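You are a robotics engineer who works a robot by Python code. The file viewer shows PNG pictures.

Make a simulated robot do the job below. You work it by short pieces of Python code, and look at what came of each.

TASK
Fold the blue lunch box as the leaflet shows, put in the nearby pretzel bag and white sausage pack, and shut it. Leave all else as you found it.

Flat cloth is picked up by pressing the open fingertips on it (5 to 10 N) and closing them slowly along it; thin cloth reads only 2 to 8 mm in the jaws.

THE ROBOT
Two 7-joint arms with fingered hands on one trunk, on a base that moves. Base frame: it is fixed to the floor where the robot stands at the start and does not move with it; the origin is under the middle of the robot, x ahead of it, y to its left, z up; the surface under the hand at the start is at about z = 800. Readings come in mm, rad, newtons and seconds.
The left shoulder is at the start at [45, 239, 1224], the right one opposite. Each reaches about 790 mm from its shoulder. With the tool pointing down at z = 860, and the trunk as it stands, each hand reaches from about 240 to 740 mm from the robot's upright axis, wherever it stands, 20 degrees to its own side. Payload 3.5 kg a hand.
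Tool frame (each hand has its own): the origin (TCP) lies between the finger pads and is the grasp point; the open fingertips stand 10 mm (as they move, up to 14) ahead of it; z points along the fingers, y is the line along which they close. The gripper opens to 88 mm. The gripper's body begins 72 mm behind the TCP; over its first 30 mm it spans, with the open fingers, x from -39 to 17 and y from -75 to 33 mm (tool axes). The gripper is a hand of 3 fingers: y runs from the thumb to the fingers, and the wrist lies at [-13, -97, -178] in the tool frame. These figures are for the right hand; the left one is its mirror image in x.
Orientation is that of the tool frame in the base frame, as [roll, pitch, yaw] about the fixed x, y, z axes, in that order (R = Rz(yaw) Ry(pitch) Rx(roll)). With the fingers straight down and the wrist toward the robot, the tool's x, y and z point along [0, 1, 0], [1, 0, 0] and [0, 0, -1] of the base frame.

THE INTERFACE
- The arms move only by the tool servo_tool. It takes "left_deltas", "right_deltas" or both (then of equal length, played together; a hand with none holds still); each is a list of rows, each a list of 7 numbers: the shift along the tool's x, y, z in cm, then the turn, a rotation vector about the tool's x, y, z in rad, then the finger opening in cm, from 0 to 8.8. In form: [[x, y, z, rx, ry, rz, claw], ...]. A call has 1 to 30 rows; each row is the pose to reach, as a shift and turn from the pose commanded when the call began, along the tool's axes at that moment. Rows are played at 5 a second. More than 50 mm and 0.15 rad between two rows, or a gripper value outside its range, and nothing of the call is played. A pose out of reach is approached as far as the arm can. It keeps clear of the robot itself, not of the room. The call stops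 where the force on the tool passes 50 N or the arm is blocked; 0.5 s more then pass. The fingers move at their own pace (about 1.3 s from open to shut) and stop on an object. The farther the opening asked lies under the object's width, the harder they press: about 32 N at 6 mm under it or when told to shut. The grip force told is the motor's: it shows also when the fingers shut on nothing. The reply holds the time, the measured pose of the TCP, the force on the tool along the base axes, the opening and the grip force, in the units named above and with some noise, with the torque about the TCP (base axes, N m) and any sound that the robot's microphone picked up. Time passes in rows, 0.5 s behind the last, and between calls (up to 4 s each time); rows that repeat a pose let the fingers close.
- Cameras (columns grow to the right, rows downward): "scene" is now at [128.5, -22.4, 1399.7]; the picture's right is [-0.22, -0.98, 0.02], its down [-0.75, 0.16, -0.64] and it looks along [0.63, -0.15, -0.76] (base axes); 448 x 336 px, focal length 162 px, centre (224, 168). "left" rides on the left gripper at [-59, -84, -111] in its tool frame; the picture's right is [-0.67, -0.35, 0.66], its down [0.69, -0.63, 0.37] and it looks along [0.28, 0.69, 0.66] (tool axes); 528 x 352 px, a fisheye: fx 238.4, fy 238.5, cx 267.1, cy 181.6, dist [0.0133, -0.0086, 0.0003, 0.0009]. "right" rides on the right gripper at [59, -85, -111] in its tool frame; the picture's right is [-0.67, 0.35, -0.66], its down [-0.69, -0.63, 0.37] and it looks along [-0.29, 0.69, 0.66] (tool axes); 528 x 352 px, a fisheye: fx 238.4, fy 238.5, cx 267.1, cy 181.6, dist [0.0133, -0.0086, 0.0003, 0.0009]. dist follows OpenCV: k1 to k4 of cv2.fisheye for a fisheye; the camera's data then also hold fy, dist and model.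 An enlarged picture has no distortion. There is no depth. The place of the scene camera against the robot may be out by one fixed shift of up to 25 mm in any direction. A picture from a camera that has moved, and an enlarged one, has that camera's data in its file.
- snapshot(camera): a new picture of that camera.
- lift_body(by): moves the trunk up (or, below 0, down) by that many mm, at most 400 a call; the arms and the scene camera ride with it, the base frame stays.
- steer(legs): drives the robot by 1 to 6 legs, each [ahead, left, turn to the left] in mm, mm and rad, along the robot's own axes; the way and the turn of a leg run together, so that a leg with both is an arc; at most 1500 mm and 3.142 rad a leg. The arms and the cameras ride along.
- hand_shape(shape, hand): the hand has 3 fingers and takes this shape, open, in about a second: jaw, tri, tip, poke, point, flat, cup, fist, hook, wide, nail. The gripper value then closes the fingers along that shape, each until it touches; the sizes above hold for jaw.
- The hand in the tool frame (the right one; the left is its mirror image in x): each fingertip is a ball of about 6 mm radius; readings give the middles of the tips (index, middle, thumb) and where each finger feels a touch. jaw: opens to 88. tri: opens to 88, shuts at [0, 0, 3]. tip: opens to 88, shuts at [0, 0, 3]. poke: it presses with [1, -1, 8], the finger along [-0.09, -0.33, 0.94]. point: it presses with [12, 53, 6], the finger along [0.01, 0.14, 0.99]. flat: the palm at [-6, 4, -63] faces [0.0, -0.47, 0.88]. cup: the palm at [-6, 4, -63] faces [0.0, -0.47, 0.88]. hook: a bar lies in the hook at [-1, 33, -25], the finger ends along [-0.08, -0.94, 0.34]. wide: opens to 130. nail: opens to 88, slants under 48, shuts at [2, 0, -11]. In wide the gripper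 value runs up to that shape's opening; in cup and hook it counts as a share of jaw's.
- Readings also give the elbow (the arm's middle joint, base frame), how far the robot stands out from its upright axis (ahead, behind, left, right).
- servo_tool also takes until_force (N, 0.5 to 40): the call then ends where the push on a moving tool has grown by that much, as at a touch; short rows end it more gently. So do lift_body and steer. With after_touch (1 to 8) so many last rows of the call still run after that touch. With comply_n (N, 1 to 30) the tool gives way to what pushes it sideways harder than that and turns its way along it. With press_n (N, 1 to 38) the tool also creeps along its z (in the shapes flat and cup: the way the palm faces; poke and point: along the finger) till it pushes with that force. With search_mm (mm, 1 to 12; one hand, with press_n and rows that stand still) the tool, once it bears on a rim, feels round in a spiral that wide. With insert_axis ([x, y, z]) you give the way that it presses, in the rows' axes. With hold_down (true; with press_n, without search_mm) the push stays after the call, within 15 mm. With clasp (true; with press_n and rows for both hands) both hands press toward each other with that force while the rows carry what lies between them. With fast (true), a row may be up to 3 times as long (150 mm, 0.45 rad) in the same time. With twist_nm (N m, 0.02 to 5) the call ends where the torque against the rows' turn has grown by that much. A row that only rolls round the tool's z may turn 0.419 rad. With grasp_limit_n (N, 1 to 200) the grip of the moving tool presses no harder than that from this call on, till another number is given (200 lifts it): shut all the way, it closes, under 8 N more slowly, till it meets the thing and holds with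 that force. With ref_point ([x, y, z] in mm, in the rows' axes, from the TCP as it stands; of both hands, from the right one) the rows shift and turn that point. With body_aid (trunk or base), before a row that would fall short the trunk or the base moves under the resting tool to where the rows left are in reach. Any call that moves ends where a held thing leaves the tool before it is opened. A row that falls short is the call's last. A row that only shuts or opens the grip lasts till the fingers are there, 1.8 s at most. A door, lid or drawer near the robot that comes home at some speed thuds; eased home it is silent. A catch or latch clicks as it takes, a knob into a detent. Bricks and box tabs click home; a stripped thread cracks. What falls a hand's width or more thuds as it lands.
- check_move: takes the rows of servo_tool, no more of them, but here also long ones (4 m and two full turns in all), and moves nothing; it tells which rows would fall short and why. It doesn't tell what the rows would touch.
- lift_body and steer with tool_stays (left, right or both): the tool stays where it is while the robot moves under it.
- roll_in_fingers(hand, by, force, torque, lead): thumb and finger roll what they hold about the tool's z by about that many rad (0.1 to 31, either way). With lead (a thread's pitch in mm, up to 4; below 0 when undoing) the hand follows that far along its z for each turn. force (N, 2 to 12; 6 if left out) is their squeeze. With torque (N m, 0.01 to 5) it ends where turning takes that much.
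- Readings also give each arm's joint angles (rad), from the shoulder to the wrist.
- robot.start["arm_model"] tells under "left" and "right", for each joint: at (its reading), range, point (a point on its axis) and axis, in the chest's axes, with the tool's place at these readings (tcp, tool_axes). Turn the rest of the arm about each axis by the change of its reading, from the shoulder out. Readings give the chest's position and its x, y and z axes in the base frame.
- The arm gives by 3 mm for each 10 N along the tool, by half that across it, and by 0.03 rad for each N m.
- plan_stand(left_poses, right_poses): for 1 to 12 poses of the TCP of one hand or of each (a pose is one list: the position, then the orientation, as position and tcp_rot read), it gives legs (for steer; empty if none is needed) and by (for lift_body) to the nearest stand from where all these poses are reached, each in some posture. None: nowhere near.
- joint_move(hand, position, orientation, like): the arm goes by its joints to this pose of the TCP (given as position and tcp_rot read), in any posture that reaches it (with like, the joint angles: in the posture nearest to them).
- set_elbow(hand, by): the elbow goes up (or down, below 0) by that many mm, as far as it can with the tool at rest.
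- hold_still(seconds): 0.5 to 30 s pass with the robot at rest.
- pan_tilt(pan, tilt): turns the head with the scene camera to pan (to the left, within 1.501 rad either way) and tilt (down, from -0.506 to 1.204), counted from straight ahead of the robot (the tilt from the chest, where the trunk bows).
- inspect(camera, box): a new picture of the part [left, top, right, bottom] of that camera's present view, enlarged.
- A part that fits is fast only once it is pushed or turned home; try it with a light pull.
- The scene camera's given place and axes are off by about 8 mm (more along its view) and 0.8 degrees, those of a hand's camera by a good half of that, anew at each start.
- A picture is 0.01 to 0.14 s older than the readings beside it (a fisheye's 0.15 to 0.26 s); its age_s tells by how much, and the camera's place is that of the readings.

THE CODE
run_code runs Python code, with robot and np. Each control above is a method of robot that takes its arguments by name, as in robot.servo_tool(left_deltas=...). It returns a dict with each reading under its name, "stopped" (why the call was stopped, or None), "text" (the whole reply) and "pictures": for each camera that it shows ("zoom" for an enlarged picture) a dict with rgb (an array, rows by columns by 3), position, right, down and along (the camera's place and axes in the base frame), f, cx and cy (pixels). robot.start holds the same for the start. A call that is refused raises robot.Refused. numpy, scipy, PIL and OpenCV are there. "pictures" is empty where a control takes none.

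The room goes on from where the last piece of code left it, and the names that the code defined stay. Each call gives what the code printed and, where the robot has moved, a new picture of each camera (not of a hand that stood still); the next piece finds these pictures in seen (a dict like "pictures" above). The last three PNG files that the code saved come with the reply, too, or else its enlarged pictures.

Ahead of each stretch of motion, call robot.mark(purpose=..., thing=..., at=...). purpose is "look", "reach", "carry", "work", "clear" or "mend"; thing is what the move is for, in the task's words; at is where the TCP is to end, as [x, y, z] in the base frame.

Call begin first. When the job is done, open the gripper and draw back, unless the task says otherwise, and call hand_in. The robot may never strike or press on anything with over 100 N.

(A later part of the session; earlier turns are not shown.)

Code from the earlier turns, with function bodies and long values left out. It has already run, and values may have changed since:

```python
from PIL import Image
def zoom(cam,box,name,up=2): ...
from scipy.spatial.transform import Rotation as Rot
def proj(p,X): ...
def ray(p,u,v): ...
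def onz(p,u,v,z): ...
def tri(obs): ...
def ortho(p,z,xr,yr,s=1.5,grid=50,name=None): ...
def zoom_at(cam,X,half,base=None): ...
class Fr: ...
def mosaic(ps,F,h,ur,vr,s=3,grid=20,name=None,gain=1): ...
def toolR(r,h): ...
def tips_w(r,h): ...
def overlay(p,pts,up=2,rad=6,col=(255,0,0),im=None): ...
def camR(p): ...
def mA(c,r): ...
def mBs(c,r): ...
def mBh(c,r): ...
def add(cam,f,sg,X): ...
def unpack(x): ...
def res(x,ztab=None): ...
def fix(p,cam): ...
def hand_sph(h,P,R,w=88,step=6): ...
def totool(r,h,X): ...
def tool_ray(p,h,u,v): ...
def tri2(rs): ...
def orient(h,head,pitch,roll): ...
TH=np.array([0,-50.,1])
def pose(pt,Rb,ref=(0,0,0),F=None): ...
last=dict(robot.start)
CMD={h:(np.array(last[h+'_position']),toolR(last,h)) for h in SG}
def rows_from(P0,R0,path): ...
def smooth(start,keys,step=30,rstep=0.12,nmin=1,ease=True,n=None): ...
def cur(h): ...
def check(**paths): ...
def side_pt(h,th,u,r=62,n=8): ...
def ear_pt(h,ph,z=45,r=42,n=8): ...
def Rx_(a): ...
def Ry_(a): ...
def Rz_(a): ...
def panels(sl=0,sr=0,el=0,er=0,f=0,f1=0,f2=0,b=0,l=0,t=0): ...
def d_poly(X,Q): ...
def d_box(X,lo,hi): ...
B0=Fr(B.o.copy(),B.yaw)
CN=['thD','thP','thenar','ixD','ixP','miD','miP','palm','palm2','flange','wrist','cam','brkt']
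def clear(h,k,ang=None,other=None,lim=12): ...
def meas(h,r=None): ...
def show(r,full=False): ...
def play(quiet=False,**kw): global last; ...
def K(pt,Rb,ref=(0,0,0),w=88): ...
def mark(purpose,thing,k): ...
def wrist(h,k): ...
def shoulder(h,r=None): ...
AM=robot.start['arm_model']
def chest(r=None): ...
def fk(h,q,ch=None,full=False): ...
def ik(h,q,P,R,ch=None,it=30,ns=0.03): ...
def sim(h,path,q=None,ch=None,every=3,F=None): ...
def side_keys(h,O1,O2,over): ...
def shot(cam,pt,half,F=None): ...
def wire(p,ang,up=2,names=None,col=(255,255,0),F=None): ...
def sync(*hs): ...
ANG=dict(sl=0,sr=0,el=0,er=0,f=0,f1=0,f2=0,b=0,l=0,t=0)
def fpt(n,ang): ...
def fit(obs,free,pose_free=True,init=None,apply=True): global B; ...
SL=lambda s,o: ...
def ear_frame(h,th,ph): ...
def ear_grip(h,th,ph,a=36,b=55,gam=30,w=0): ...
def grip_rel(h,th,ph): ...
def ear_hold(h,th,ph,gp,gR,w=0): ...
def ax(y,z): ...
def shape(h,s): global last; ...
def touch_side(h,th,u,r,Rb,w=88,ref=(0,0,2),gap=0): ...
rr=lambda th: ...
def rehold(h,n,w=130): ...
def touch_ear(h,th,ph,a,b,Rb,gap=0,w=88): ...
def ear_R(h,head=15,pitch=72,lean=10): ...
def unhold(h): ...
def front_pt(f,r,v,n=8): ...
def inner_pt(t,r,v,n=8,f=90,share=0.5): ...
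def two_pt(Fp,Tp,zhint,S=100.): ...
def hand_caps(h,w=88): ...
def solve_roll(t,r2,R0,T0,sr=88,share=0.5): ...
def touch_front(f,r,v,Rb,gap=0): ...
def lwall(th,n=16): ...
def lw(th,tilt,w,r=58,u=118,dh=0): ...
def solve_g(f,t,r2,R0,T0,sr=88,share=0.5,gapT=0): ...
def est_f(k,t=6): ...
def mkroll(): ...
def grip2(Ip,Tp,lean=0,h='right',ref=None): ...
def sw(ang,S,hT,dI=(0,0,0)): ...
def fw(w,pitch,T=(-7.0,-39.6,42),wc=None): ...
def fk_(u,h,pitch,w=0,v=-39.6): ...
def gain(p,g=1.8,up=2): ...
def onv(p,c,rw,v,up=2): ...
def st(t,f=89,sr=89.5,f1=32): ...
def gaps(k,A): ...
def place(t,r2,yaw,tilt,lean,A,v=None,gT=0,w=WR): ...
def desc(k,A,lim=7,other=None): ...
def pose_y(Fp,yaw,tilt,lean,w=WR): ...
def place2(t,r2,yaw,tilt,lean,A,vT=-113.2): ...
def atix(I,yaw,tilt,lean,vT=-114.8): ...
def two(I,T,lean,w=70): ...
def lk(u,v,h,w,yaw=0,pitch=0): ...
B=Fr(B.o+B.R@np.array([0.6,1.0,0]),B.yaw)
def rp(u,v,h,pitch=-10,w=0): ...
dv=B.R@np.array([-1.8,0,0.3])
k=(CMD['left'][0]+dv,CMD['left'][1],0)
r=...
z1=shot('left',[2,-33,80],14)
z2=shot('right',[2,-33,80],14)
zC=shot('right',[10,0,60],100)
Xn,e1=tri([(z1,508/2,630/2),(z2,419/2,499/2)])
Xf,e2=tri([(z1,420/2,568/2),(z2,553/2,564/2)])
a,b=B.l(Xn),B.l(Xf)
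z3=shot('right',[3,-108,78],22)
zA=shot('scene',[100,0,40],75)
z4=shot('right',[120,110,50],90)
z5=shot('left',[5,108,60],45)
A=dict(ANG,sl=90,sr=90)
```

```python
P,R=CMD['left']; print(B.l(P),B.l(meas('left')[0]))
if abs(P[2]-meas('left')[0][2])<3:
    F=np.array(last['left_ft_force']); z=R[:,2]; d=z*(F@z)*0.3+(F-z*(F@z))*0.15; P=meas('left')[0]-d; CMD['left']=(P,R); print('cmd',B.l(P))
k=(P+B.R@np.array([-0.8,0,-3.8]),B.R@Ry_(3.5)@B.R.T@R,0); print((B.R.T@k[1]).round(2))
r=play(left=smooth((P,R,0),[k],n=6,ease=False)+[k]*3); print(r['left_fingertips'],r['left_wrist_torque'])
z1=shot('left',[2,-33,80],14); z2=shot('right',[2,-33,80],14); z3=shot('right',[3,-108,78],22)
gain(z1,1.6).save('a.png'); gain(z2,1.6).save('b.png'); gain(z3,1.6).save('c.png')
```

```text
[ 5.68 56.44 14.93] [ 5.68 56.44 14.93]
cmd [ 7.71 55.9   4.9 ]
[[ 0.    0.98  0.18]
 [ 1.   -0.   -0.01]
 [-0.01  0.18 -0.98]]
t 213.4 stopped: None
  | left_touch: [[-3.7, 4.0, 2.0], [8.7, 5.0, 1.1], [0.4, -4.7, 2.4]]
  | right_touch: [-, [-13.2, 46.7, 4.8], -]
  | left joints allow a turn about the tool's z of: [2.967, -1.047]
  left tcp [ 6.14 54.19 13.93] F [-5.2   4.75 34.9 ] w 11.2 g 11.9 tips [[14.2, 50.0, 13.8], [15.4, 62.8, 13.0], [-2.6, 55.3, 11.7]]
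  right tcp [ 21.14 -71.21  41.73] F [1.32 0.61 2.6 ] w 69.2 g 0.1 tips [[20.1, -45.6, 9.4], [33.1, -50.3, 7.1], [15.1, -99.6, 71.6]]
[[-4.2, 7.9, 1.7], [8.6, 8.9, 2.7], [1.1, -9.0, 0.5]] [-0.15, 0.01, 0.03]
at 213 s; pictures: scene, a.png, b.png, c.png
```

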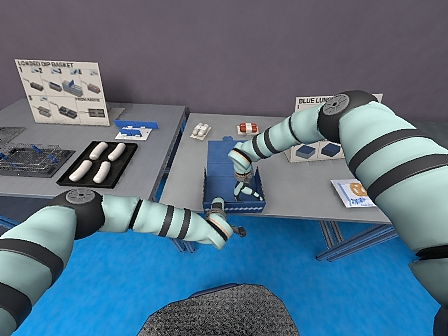

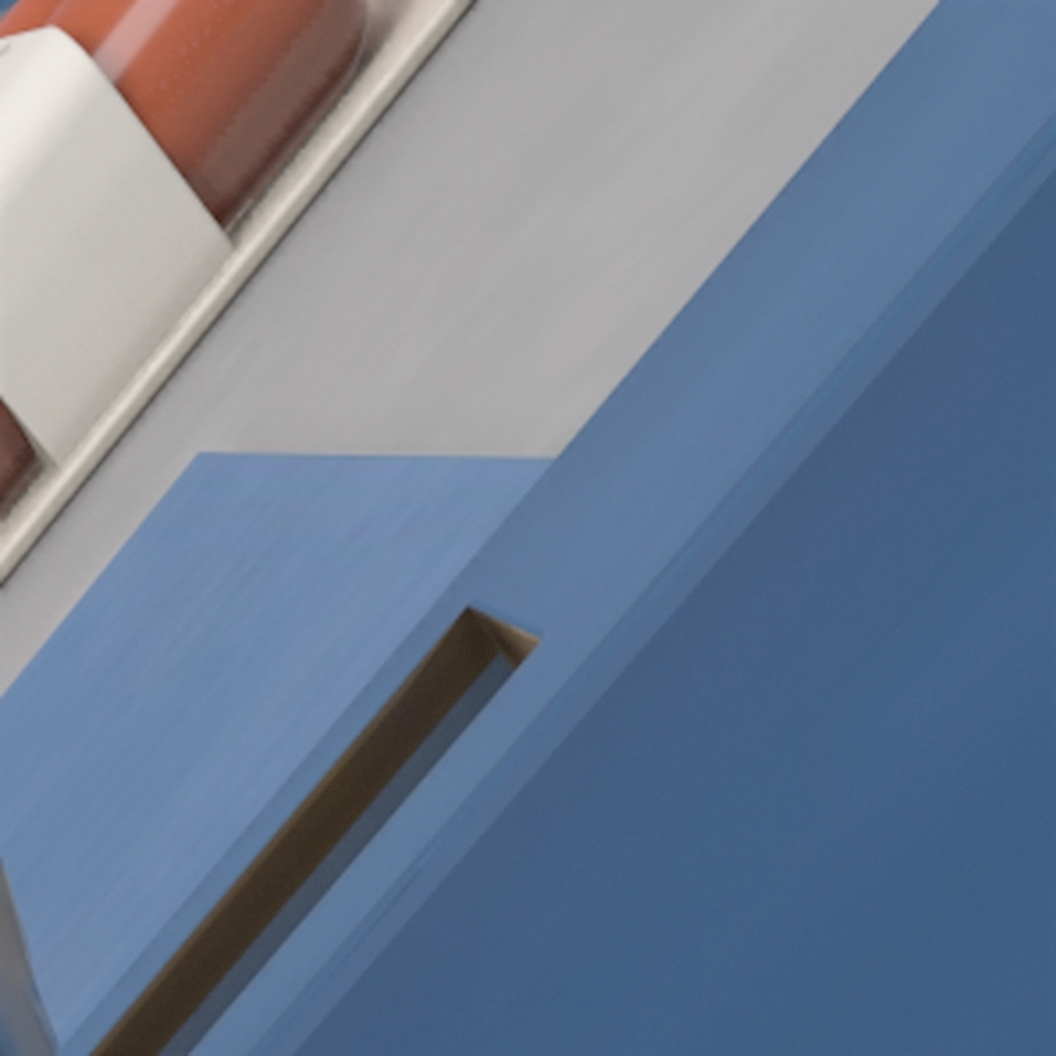

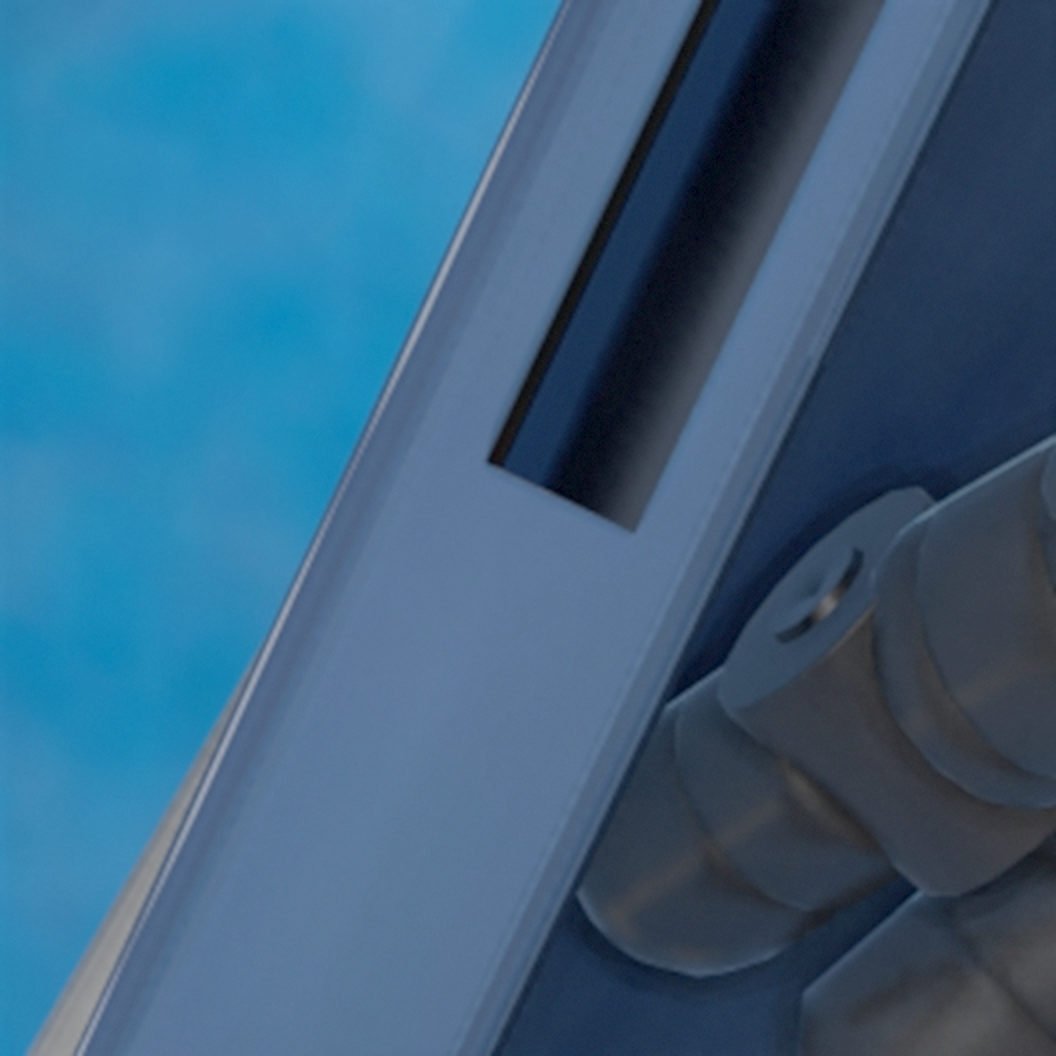

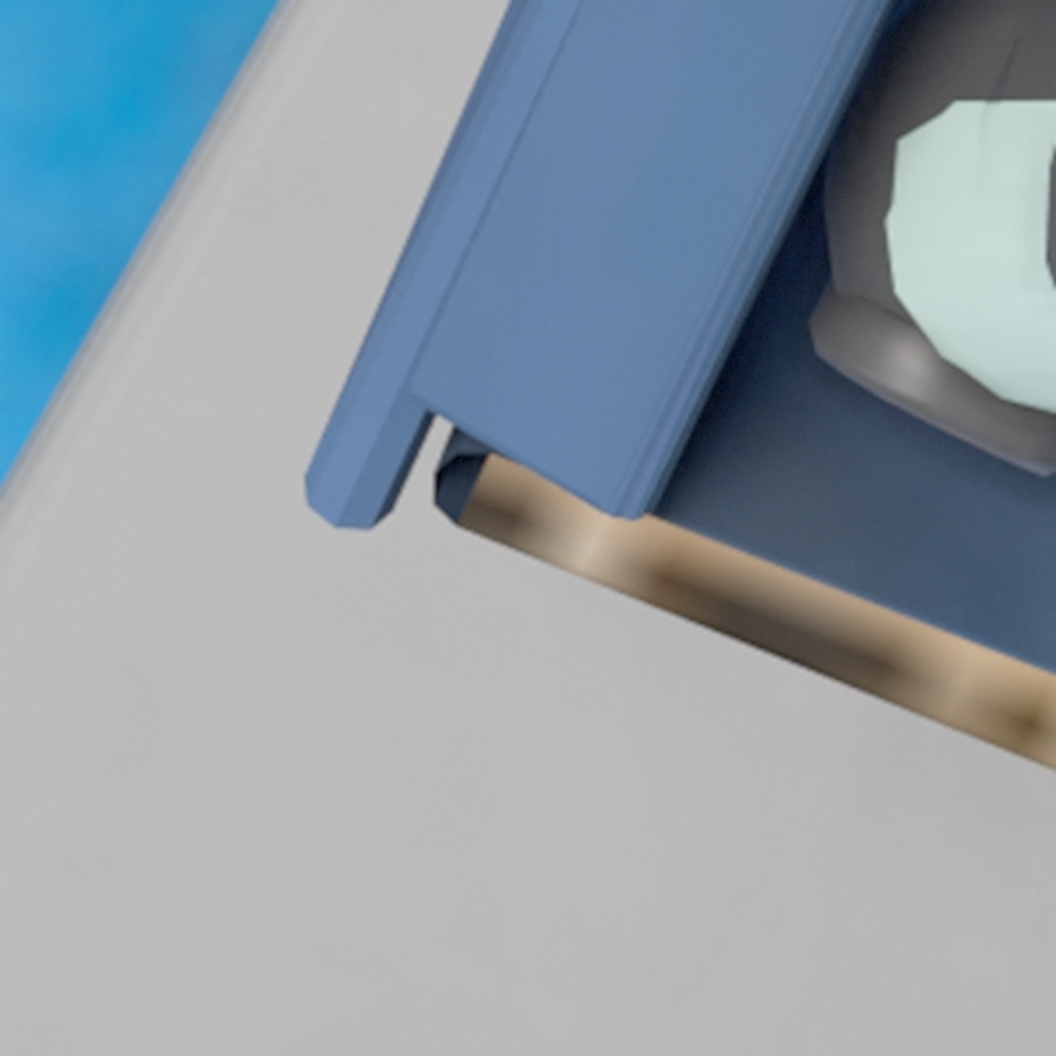

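```python
def slope(z1,z2,n1,f1,n2,f2):
    Xn,e1=tri([(z1,n1[0]/2,n1[1]/2),(z2,n2[0]/2,n2[1]/2)]); Xf,e2=tri([(z1,f1[0]/2,f1[1]/2),(z2,f2[0]/2,f2[1]/2)])
    a,b=B.l(Xn),B.l(Xf); print(a,b,'slope',np.degrees(np.arctan2(b[2]-a[2],b[0]-a[0])).round(1),'len',np.linalg.norm(b-a).round(2))
slope(z1,z2,(541,641),(469,606),(488,460),(636,532))
print(last['text'][-600:])
P,R=CMD['left']; k=(P+B.R@np.array([-0.3,0,-2.8]),B.R@Ry_(1.0)@B.R.T@R,0)
r=play(left=smooth((P,R,0),[k],n=4,ease=False)+[k]*2); print(r['left_fingertips'],r['left_wrist_torque'])
z1=shot('left',[2,-33,80],14); z2=shot('right',[2,-33,80],14); z5=shot('right',[5,50,0],22)
gain(z1,1.6).save('a.png'); gain(z2,1.6).save('b.png'); gain(z5,2).save('c.png')
```

```text
[  0.65 -31.96  78.4 ] [  4.66 -32.08  79.25] slope 11.9 len 4.1
t_grasp_force: 0.1
right_shape: wide
right_fingertips: [[4.7, 40.8, 4.2], [-9.3, 41.0, 3.6], [0.2, -41.6, 2.0]]
right_touch: [-, [-13.2, 46.7, 4.8], -]
right_joint angles: [1.635, 0.579, -2.218, 1.36, -1.3, 1.105, 2.56]
right_elbow: [346.4, -291.6, 1241.2]
left joints allow a turn about the tool's z of: [2.967, -1.047]
trunk travel left (down, up): [-299.0, 156.0]
robot x, y, heading: [-0.7, 4.5, 0.003]
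stands out: [540.0, 230.0, 303.0, 364.0]
chest position: [-11.6, 2.8, 1223.2]
chest axes: [[0.9979, 0.0, -0.0645], [0.0, 1.0, -0.0011], [0.0645, 0.0011, 0.9979]]
head pan, tilt: [-0.218, 0.801]
t 214.7 stopped: None
  | left_touch: [[-4.1, 5.4, 1.7], [8.3, 4.7, 1.8], [0.7, -4.5, 2.1]]
  | right_touch: [-, [-13.1, 47.5, 4.9], -]
  | left joints allow a turn about the tool's z of: [2.967, -1.047]
  | heard: click, click
  left tcp [ 5.71 54.32 13.53] F [-4.38  3.36 43.1 ] w 11.3 g 11.9 tips [[13.8, 50.1, 13.3], [14.9, 63.0, 12.5], [-1.9, 54.8, 11.1]]
  right tcp [ 20.93 -70.53  40.13] F [ 1.23 -0.72  0.4 ] w 68.9 g 0.1 tips [[19.9, -45.0, 7.7], [32.9, -49.7, 5.5], [14.9, -98.9, 70.1]]
[[-4.2, 7.9, 1.7], [8.6, 8.9, 2.7], [0.5, -7.9, 1.0]] [-0.21, -0.08, 0.01]
at 215 s; pictures: scene, a.png, b.png, c.png
```

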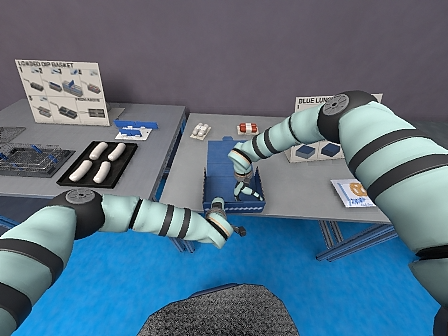

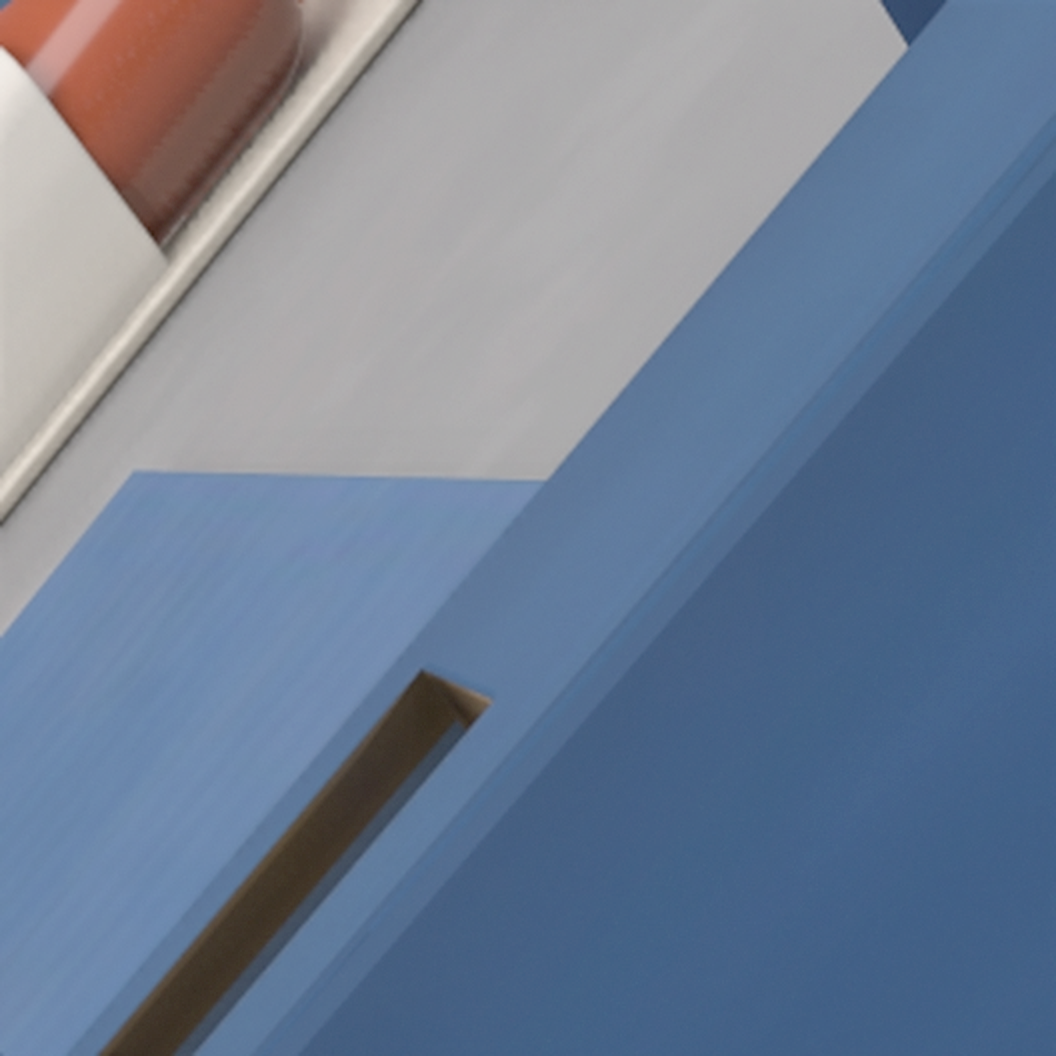

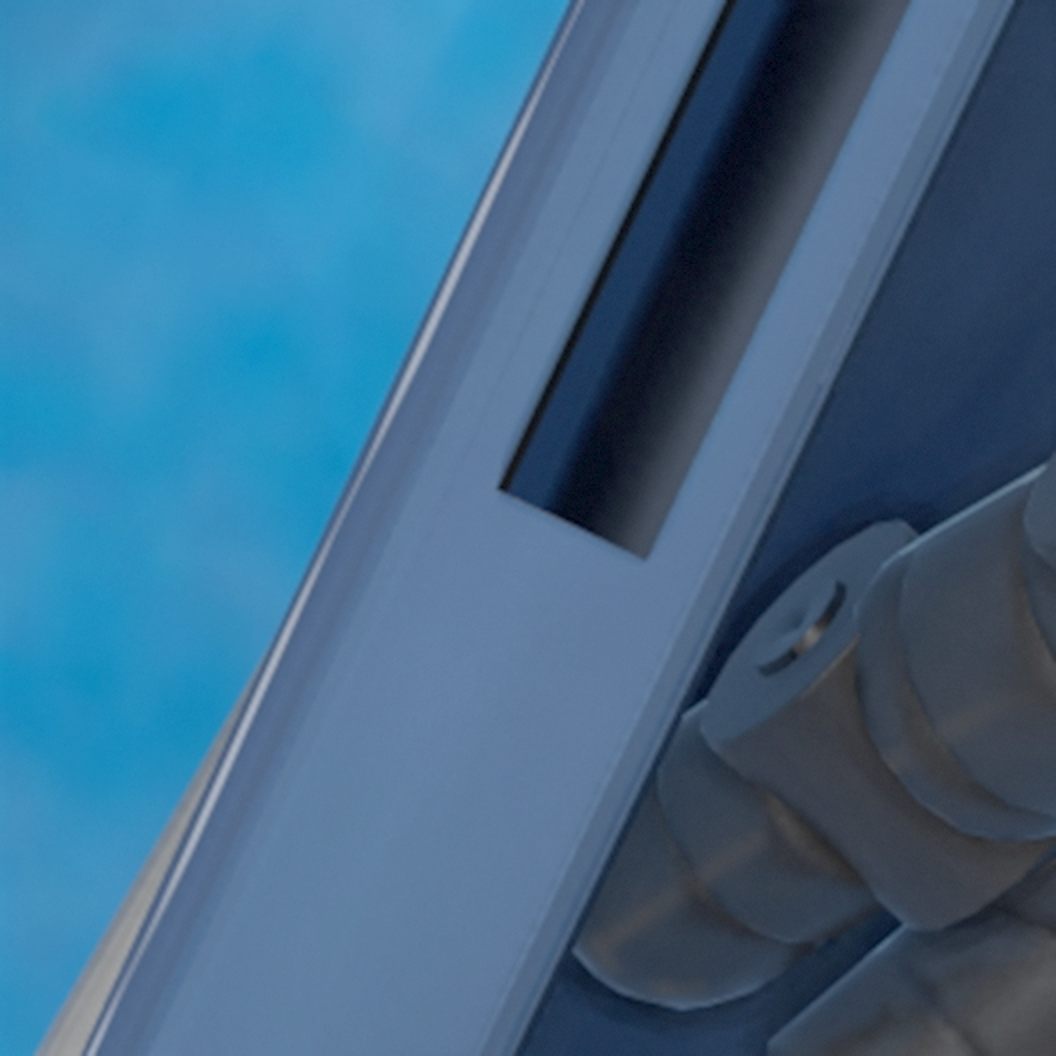

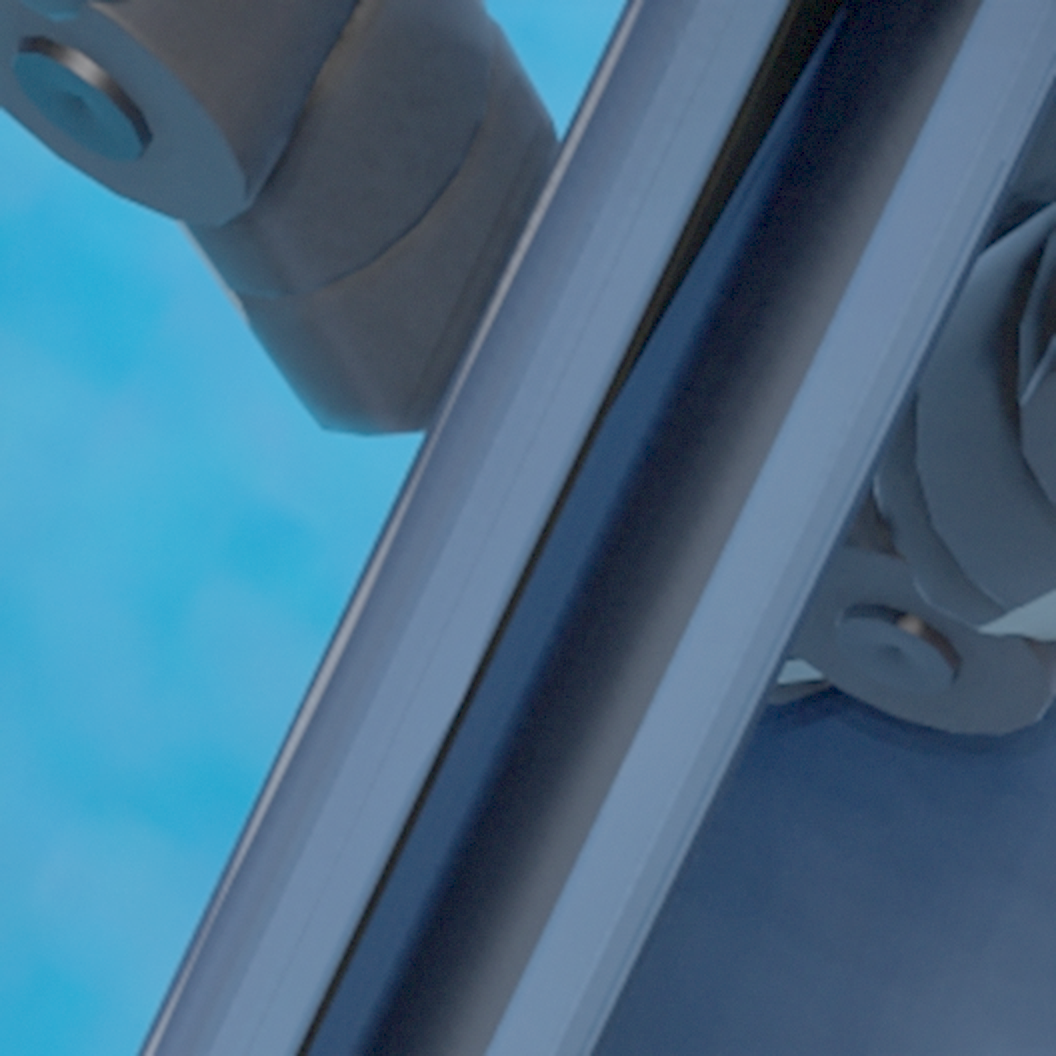

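```python
slope(z1,z2,(492,700),(423,670),(499,488),(647,560))
ANG.update(f=90,f1=82,f2=98,sl=90,sr=90,el=90,er=90)
print(np.array(AM['right']['range']).round(2).tolist()); print(np.array(AM['left']['range']).round(2).tolist())
print(last['left_joint angles'],last['right_joint angles'])
def hs(head,pitch,roll=0):
    """right hand pointing to the left by head, down by pitch; thumb toward the robot; roll>0 lifts the thumb"""
    a,p=np.radians([head,pitch]); z=np.array([np.cos(p)*np.cos(a),np.cos(p)*np.sin(a),-np.sin(p)]); y=np.array([np.sin(a),-np.cos(a),0.])
    return ax(y,z)@Rot.from_rotvec([0,0,np.radians(roll)]).as_matrix()
print(hs(60,22,10).round(2))
rng=np.random.default_rng(0); lim=np.array(AM['right']['range'])
for nm,k in [('entry',K([280,-92,28],hs(58,22),TH)),('vertical',K([184,-92,205],hs(78,30),TH)),('over',K([65,-92,145],hs(80,35),TH)),('tongue',K([285,-10,255],hs(80,50),TH))]:
    print(nm,'wrist dist',np.linalg.norm(wrist('right',k)-shoulder('right')).round())
    S=[]
    for i in range(14):
        q,e,er=ik('right',lim[:,0]+(lim[:,1]-lim[:,0])*rng.uniform(.2,.8,7),k[0],k[1],it=120)
        if e<25 and er<0.05: S.append((q,e))
    for q,e in S[:6]: print('  ',q.round(2),round(e,1))
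```

```text
[  1.3  -31.5   78.35] [  5.32 -31.61  79.  ] slope 9.1 len 4.08
[[-1.15, 2.97], [-0.4, 2.57], [-2.57, 2.57], [0.03, 2.51], [-2.86, 2.86], [-2.86, 2.86], [-3.0, 3.0]]
[[-1.15, 2.97], [-0.4, 2.57], [-2.57, 2.57], [0.03, 2.51], [-2.86, 2.86], [-2.86, 2.86], [-3.0, 3.0]]
[1.285, 0.209, -1.799, 1.602, 0.745, -1.569, 2.436] [1.635, 0.579, -2.218, 1.36, -1.3, 1.107, 2.56]
[[ 0.33  0.82  0.46]
 [ 0.23 -0.55  0.8 ]
 [ 0.91 -0.16 -0.37]]
entry wrist dist 599.0
   [ 1.03  0.18  1.85  0.33  0.68 -0.73 -0.6 ] 10.5
   [ 0.88  0.25  0.57  0.28 -1.53  0.51  2.28] 23.5
   [ 1.02  0.47 -1.73  0.29 -1.63 -0.51 -1.16] 23.2
   [ 0.87  0.25  0.49  0.28 -1.45  0.5   2.28] 22.9
vertical wrist dist 474.0
   [ 0.54  0.37  0.25  1.46 -2.55  1.22 -2.89] 0.0
   [ 1.79  0.12  2.57  1.47 -0.07 -1.63 -0.47] 0.1
   [ 0.72  0.02  0.73  1.47  1.07 -1.58  0.73] 0.0
   [ 0.55  0.35  0.27  1.46  1.25 -1.24  0.91] 0.0
   [ 1.05  1.22 -1.31  1.49  1.43 -0.03  1.33] 0.0
   [ 1.09  1.23 -1.36  1.49  2.86  0.   -0.09] 0.0
over wrist dist 388.0
   [ 0.44 -0.23  0.77  1.89  1.14 -1.8   0.67] 0.0
   [ 0.19  0.88 -0.27  1.88  1.11 -0.67  1.28] 0.0
   [ 0.75  1.36 -1.22  1.9  -0.2  -0.28  2.91] 0.0
   [ 1.38 -0.38  2.04  1.9   0.71 -2.16  0.02] 0.0
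   [ 0.17  0.27  0.23  1.87  1.22 -1.29  0.93] 0.0
   [ 0.45 -0.24  0.79  1.89  1.14 -1.82  0.67] 0.0
tongue wrist dist 562.0
   [ 1.85  0.62 -2.57  0.87  0.53  0.33  2.84] 0.2
   [ 1.15  0.57 -0.44  0.86  1.25 -1.04  1.06] 0.0
   [ 1.13  0.52 -0.33  0.86  1.18 -1.09  1.04] 0.0
   [ 1.74  0.73 -2.17  0.87  2.86 -0.3   0.49] 0.0
   [ 1.36 -0.02  1.18  0.88  0.16 -1.35  0.43] 0.0
   [ 1.81  0.67 -2.39  0.87 -2.86 -0.29  0.12] 0.0
at 215 s; pictures: none, as the robot has not moved
```

```python
ps=fix(robot.snapshot(camera='scene')['pictures']['scene'],'scene')
gain(ps,1.3,2.5).save('s.png')
z=shot('scene',[200,0,0],110)
wire(z,ANG,2).save('z.png')
pl=fix(robot.snapshot(camera='left')['pictures']['left'],'left'); pr=fix(robot.snapshot(camera='right')['pictures']['right'],'right')
im=Image.new('RGB',(1056,1408)); im.paste(gain(pl,1.4),(0,0)); im.paste(gain(pr,1.4),(0,704)); im.save('h.png')
```

```text
at 215 s; pictures: s.png, z.png, h.png
```

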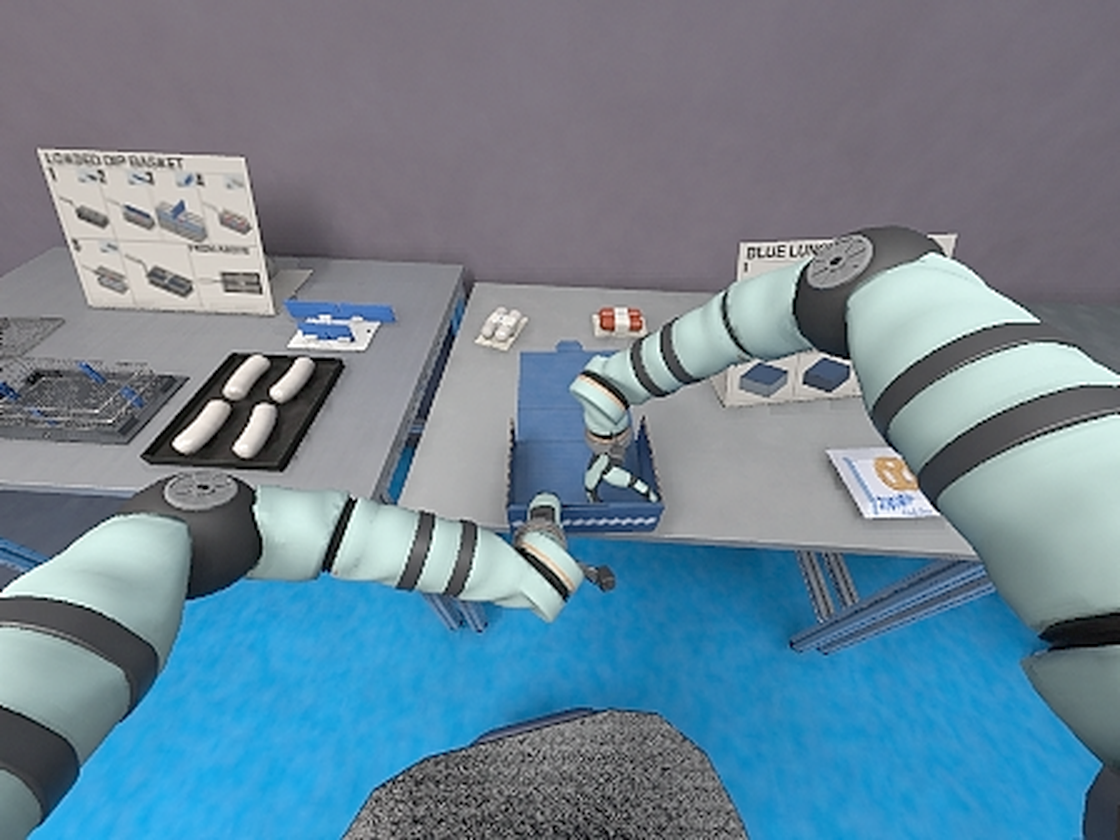

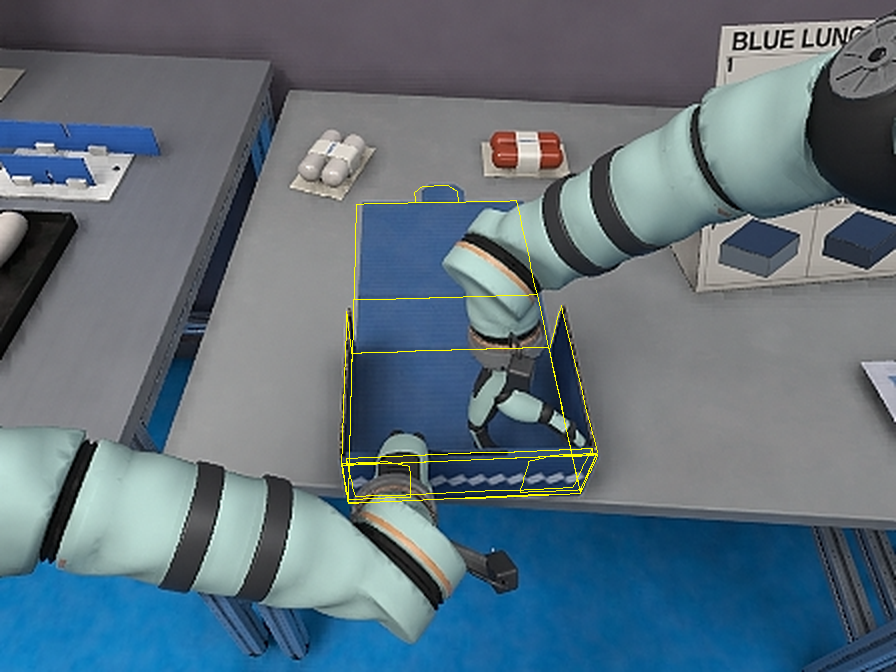

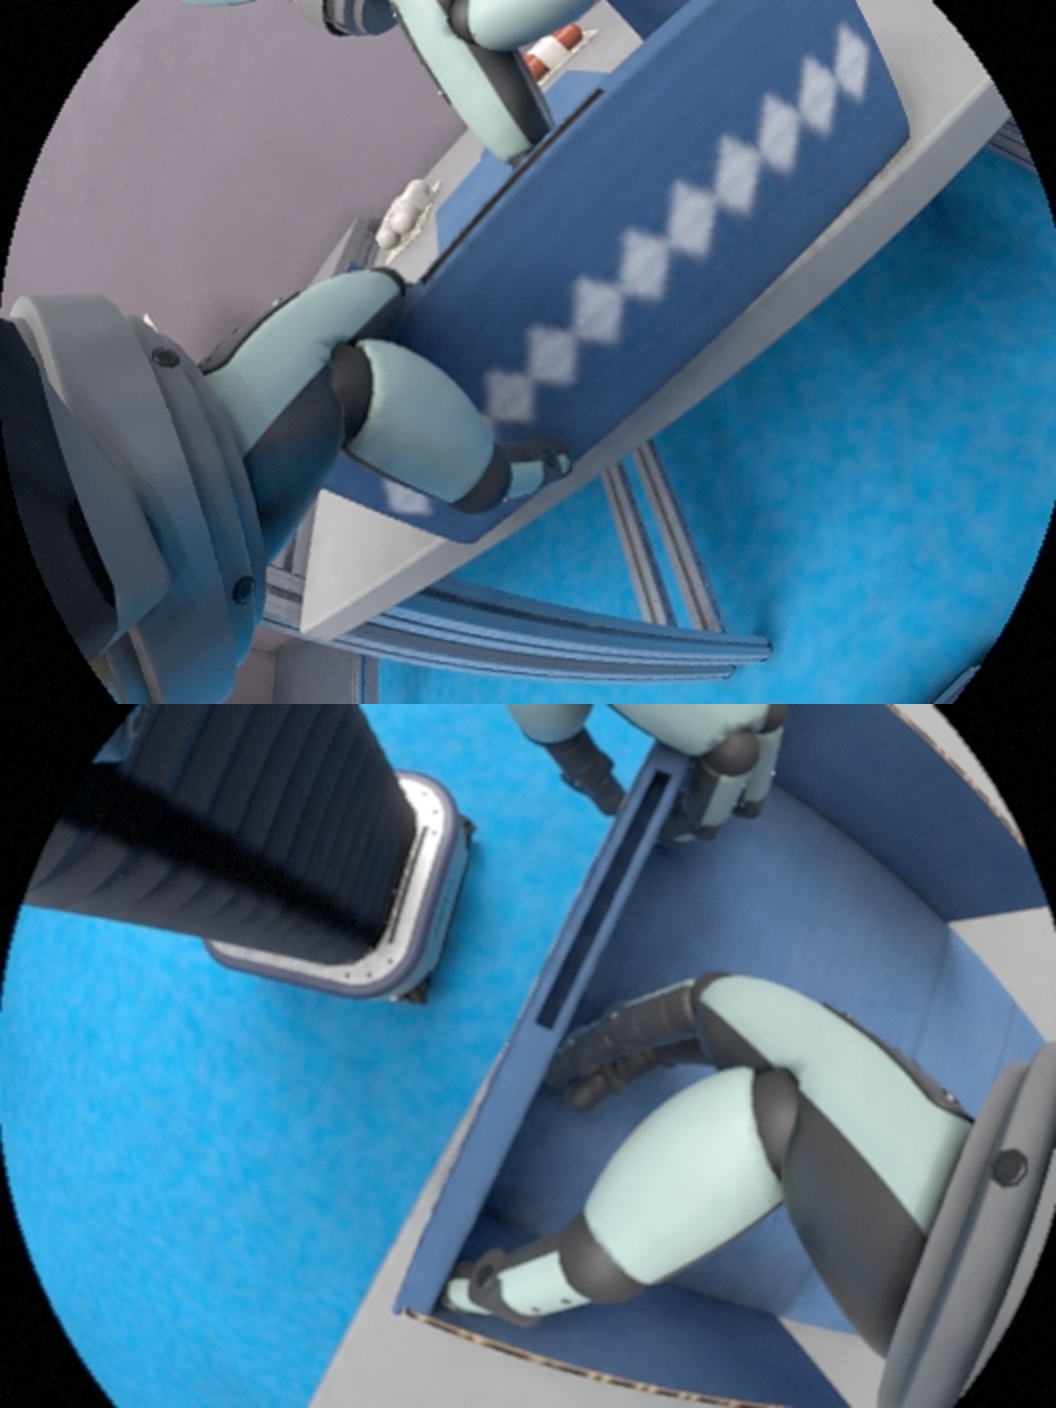

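```python
print(CN)
sync('right')
k0=cur('right'); Rb0=B.R.T@k0[1]; p0=B.l(k0[0]); print(p0,Rb0.round(2))
for d in ([0,0,0],[10,3,4],[25,10,25],[40,10,70],[55,-10,130]):
    k=K(p0+d,Rb0,w=70); print(d,clear('right',k,ANG,other=cur('left'),lim=10),np.linalg.norm(wrist('right',k)-shoulder('right')).round())
q0=np.array(last['right_joint angles'])
kout=K(p0+[50,0,120],Rb0,w=70)
q1=sim('right',smooth(k0,[kout]),every=0); print(q1.round(2))
for uu,hh in ((270,135),(285,135),(295,145)):
    kpre=K([uu,-140,hh],hs(58,22),TH)
    q2,e,er=ik('right',[0.55,0.35,0.27,1.46,1.25,-1.24,0.91],kpre[0],kpre[1],it=80); print(uu,q2.round(2),round(e,1),np.linalg.norm(wrist('right',kpre)-shoulder('right')).round(),'elbow',B.l(fk('right',q2,None,True)[2][3]).round())
for s in np.linspace(0,1,11):
    q=q1+(q2-q1)*s; P,R,ps_,_=fk('right',q,None,True); print(round(s,1),B.l(P).round(),(B.R.T@R[:,2]).round(2),'el',B.l(ps_[3]).round(),clear('right',(P,R,70),ANG,other=cur('left'),lim=40))
```

```text
['thD', 'thP', 'thenar', 'ixD', 'ixP', 'miD', 'miP', 'palm', 'palm2', 'flange', 'wrist', 'cam', 'brkt', 'mcp']
[ 20.93 -70.53  40.13] [[-0.91  0.12 -0.4 ]
 [ 0.37  0.65 -0.66]
 [ 0.18 -0.75 -0.64]]
[0, 0, 0] table:miD 1, base:miD -1, sideR:thD 7, earR:thD 6, front:thD 9, strip:thD 6, inner:thD 3 499.0
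[10, 3, 4] table:miD 5, base:miD 3 507.0
[25, 10, 25]  515.0
[40, 10, 70]  515.0
[55, -10, 130]  512.0
[ 1.78  0.69 -2.08  1.28 -1.37  1.47  2.32]
270 [ 0.65  0.29  0.42  0.99  1.13 -0.71  0.55] 0.0 543.0 elbow [-143. -212.  199.]
285 [ 0.72  0.31  0.43  0.87  1.18 -0.68  0.47] 0.0 556.0 elbow [-127. -212.  214.]
295 [ 0.76  0.33  0.43  0.83  1.18 -0.68  0.46] 0.0 561.0 elbow [-117. -212.  225.]
0.0 [ 71. -71. 160.] [-0.4  -0.66 -0.64] el [ -39. -189.  493.] 
0.1 [ 65.  53. 165.] [-0.34 -0.32 -0.88] el [ -34. -183.  466.] 
0.2 [ 71. 158. 213.] [-0.29  0.13 -0.95] el [ -33. -178.  439.] 
0.3 [101. 225. 290.] [-0.2   0.55 -0.81] el [ -34. -177.  412.] 
0.4 [157. 240. 370.] [-0.01  0.83 -0.56] el [ -37. -177.  385.] 
0.5 [233. 202. 425.] [ 0.23  0.92 -0.33] el [ -43. -179.  358.] 
0.6 [308. 125. 433.] [ 0.47  0.86 -0.21] el [ -51. -183.  332.] 
0.7 [363.  33. 391.] [ 0.61  0.75 -0.24] el [ -62. -189.  305.] 
0.8 [386. -53. 314.] [ 0.64  0.69 -0.34] el [ -77. -196.  278.] 
0.9 [ 374. -119.  225.] [ 0.57  0.71 -0.4 ] el [ -95. -204.  251.] 
1.0 [ 337. -167.  145.] [ 0.49  0.79 -0.37] el [-117. -212.  225.]
at 215 s; pictures: none, as the robot has not moved
```

```python
def Ryt(yaw,tilt):
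    a,p=np.radians([yaw,tilt]); return ax([np.cos(p)*np.cos(a),np.cos(p)*np.sin(a),np.sin(p)],[np.sin(p)*np.cos(a),np.sin(p)*np.sin(a),-np.cos(p)])
DH=100
keys=[K(p0+[22,8,22],Rb0,w=70),K([75,-85,115],Ryt(76,-25),w=74),K([140,-130,160],Ryt(70,12),w=80),K([230,-160,165],Ryt(15,12),w=86),K([275,-145,35+DH],hs(58,22),TH)]
path=smooth(k0,keys,step=35,rstep=0.135); print(len(path))
sim('right',path,every=2)
for k in path[::2]: print(clear('right',k,ANG,other=cur('left'),lim=25),end=' | ')
print()
def upk(k,d): return (k[0]+[0,0,d],k[1],k[2])
sw=[K([280,-92,28],hs(58,22),TH),K([262,-92,110],hs(64,24),TH),K([184,-92,205],hs(78,30),TH),K([65,-92,145],hs(80,35),TH)]
r=check(right=path[1::2]+[path[-1]]+[upk(k,DH) for k in sw])
print({k:v for k,v in r.items() if k!='text'})
```

```text
30
0 [ 1.63  0.57 -2.18  1.28 -1.31  1.19  2.49] elbow [ -33. -169.  437.] err 0.0 0.00
2 [ 1.68  0.74 -2.1   1.44 -1.38  1.07  2.52] elbow [ -38. -211.  467.] err 0.0 0.00
4 [ 1.67  0.96 -2.02  1.63 -1.48  0.87  2.55] elbow [ -58. -273.  485.] err 0.0 0.00
6 [ 1.56  1.16 -1.86  1.66 -1.36  0.75  2.38] elbow [ -85. -329.  475.] err 0.0 0.00
8 [ 1.36  1.28 -1.63  1.6  -1.08  0.7   2.05] elbow [-112. -367.  451.] err 0.0 0.00
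10 [ 1.17  1.31 -1.43  1.52 -0.84  0.66  1.81] elbow [-128. -384.  425.] err 0.0 0.00
12 [ 1.27  1.33 -1.57  1.55 -0.89  0.41  2.17] elbow [-126. -382.  441.] err 0.0 0.00
14 [ 1.55  1.28 -1.98  1.57 -0.92  0.11  2.66] elbow [-108. -358.  480.] err 0.0 0.00
16 [ 1.85  1.09 -2.45  1.56 -0.46 -0.19  2.79] elbow [ -81. -302.  526.] err 0.0 0.00
18 [ 1.84  1.04 -2.46  1.51 -0.04 -0.27  2.63] elbow [ -74. -291.  522.] err 0.0 0.00
20 [ 1.6   1.14 -2.12  1.42  0.02 -0.2   2.53] elbow [ -85. -327.  477.] err 0.0 0.00
22 [ 1.34  1.17 -1.77  1.32  0.06 -0.14  2.49] elbow [ -95. -347.  429.] err 0.0 0.00
24 [ 1.1   1.12 -1.43  1.21  0.1  -0.08  2.45] elbow [-104. -352.  381.] err 0.0 0.00
26 [ 0.92  1.02 -1.14  1.09  0.16 -0.03  2.39] elbow [-112. -345.  334.] err 0.0 0.00
28 [ 0.81  0.9  -0.91  0.98  0.22  0.01  2.32] elbow [-118. -327.  296.] err 0.0 0.00
29 [ 0.79  0.86 -0.86  0.96  0.25  0.02  2.29] elbow [-119. -322.  288.] err 0.0 0.00
table:miD 14, base:miD 12, sideR:thD 13, earR:thD 21, front:thD 23, strip:thD 17, inner:thD 17, hand:ixP 18 |  |  |  |  |  |  |  |  |  |  |  |  |  |  | 
every row is in reach
right fingertips at the last pose, as now bent (base frame): [[540.0, -252.0, 1049.0], [537.0, -260.0, 1038.0], [460.0, -229.0, 1046.0]]
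{'stopped': None, 'every row is in reach': '', 'right fingertips at the last pose, as now bent (base frame)': [[540.0, -252.0, 1049.0], [537.0, -260.0, 1038.0], [460.0, -229.0, 1046.0]], 'pictures': {}}
at 215 s; pictures: scene
```

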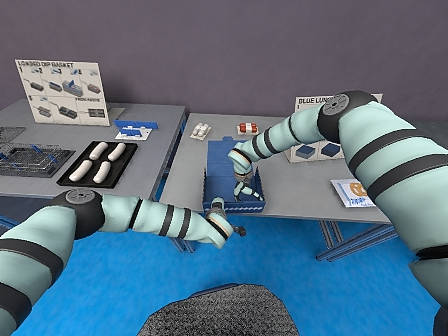

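```python
keys=[K(p0+[22,8,22],Rb0,w=70),K([78,-85,115],Ryt(74,-25),w=74),K([150,-135,158],Ryt(58,8),w=80),K([232,-158,160],Ryt(8,22),w=86),K([275,-145,35+DH],hs(58,22),TH)]
path=smooth(k0,keys,step=35,rstep=0.135); print(len(path))
r=check(right=path)
if 'every row is in reach' in r['text']:
    kl=cur('left'); kl2=upk(kl,10)
    lp=smooth(kl,[kl2],n=4,ease=False)
    mark('reach','lid of the blue lunch box',path[-1])
    play(left=lp,right=path)
    print(last['right_joint angles'],last['left_mean force'] if 'left_mean force' in last else None)
```

```text
29
every row is in reach
right fingertips at the last pose, as now bent (base frame): [[723.0, -368.0, 940.0], [719.0, -373.0, 927.0], [658.0, -317.0, 936.0]]
t 221.0 stopped: None
  | left_touch: [[-4.2, 4.6, 2.0], [9.3, 5.5, 2.5], [0.0, -4.9, 1.5]]
  | left joints allow a turn about the tool's z of: [2.967, -1.047]
  | right joints allow a turn about the tool's z of: [0.524, -0.698]
  left tcp [ 6.34 54.22 14.23] F [-5.48  1.36 18.  ] w 10.6 g 12.3 tips [[15.1, 49.7, 12.9], [16.5, 63.3, 13.3], [-1.3, 54.7, 11.9]]
  right tcp [ 317.61 -175.64  133.23] F [-0.86 -0.34  0.1 ] w 87.4 g 0.1 tips [[360.7, -197.1, 137.2], [359.2, -201.3, 122.8], [276.8, -148.9, 133.4]]
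[0.782, 0.883, -0.857, 0.997, -0.147, -0.002, 2.697] None
at 221 s; pictures: scene, right
```

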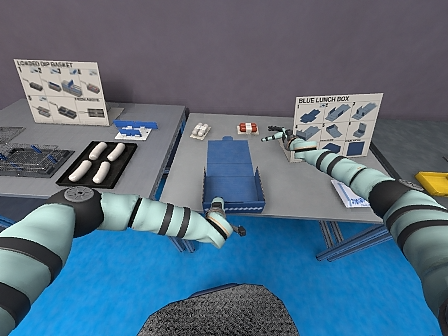

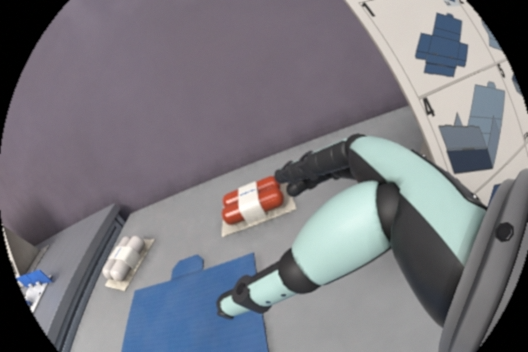

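```python
z=shot('scene',[90,0,30],48); wire(z,ANG,2).save('z.png')
zl=robot.inspect(camera='scene',box=[290,88,390,163])['pictures']['zoom']; Image.fromarray(zl['rgb']).resize((1120,840),Image.LANCZOS).save('l.png')
zs1=shot('scene',[455,160,15],30,F=B0); zs2=shot('right',[455,160,15],45,F=B0)
a,b=wire(zs1,None,2),wire(zs2,None,2); im=Image.new('RGB',(a.width+b.width,max(a.height,b.height))); im.paste(a,(0,0)); im.paste(b,(a.width,0)); im.save('p.png'); print(a.size,b.size)
```

```text
(896, 672) (1056, 1056)
at 221 s; pictures: z.png, l.png, p.png
```

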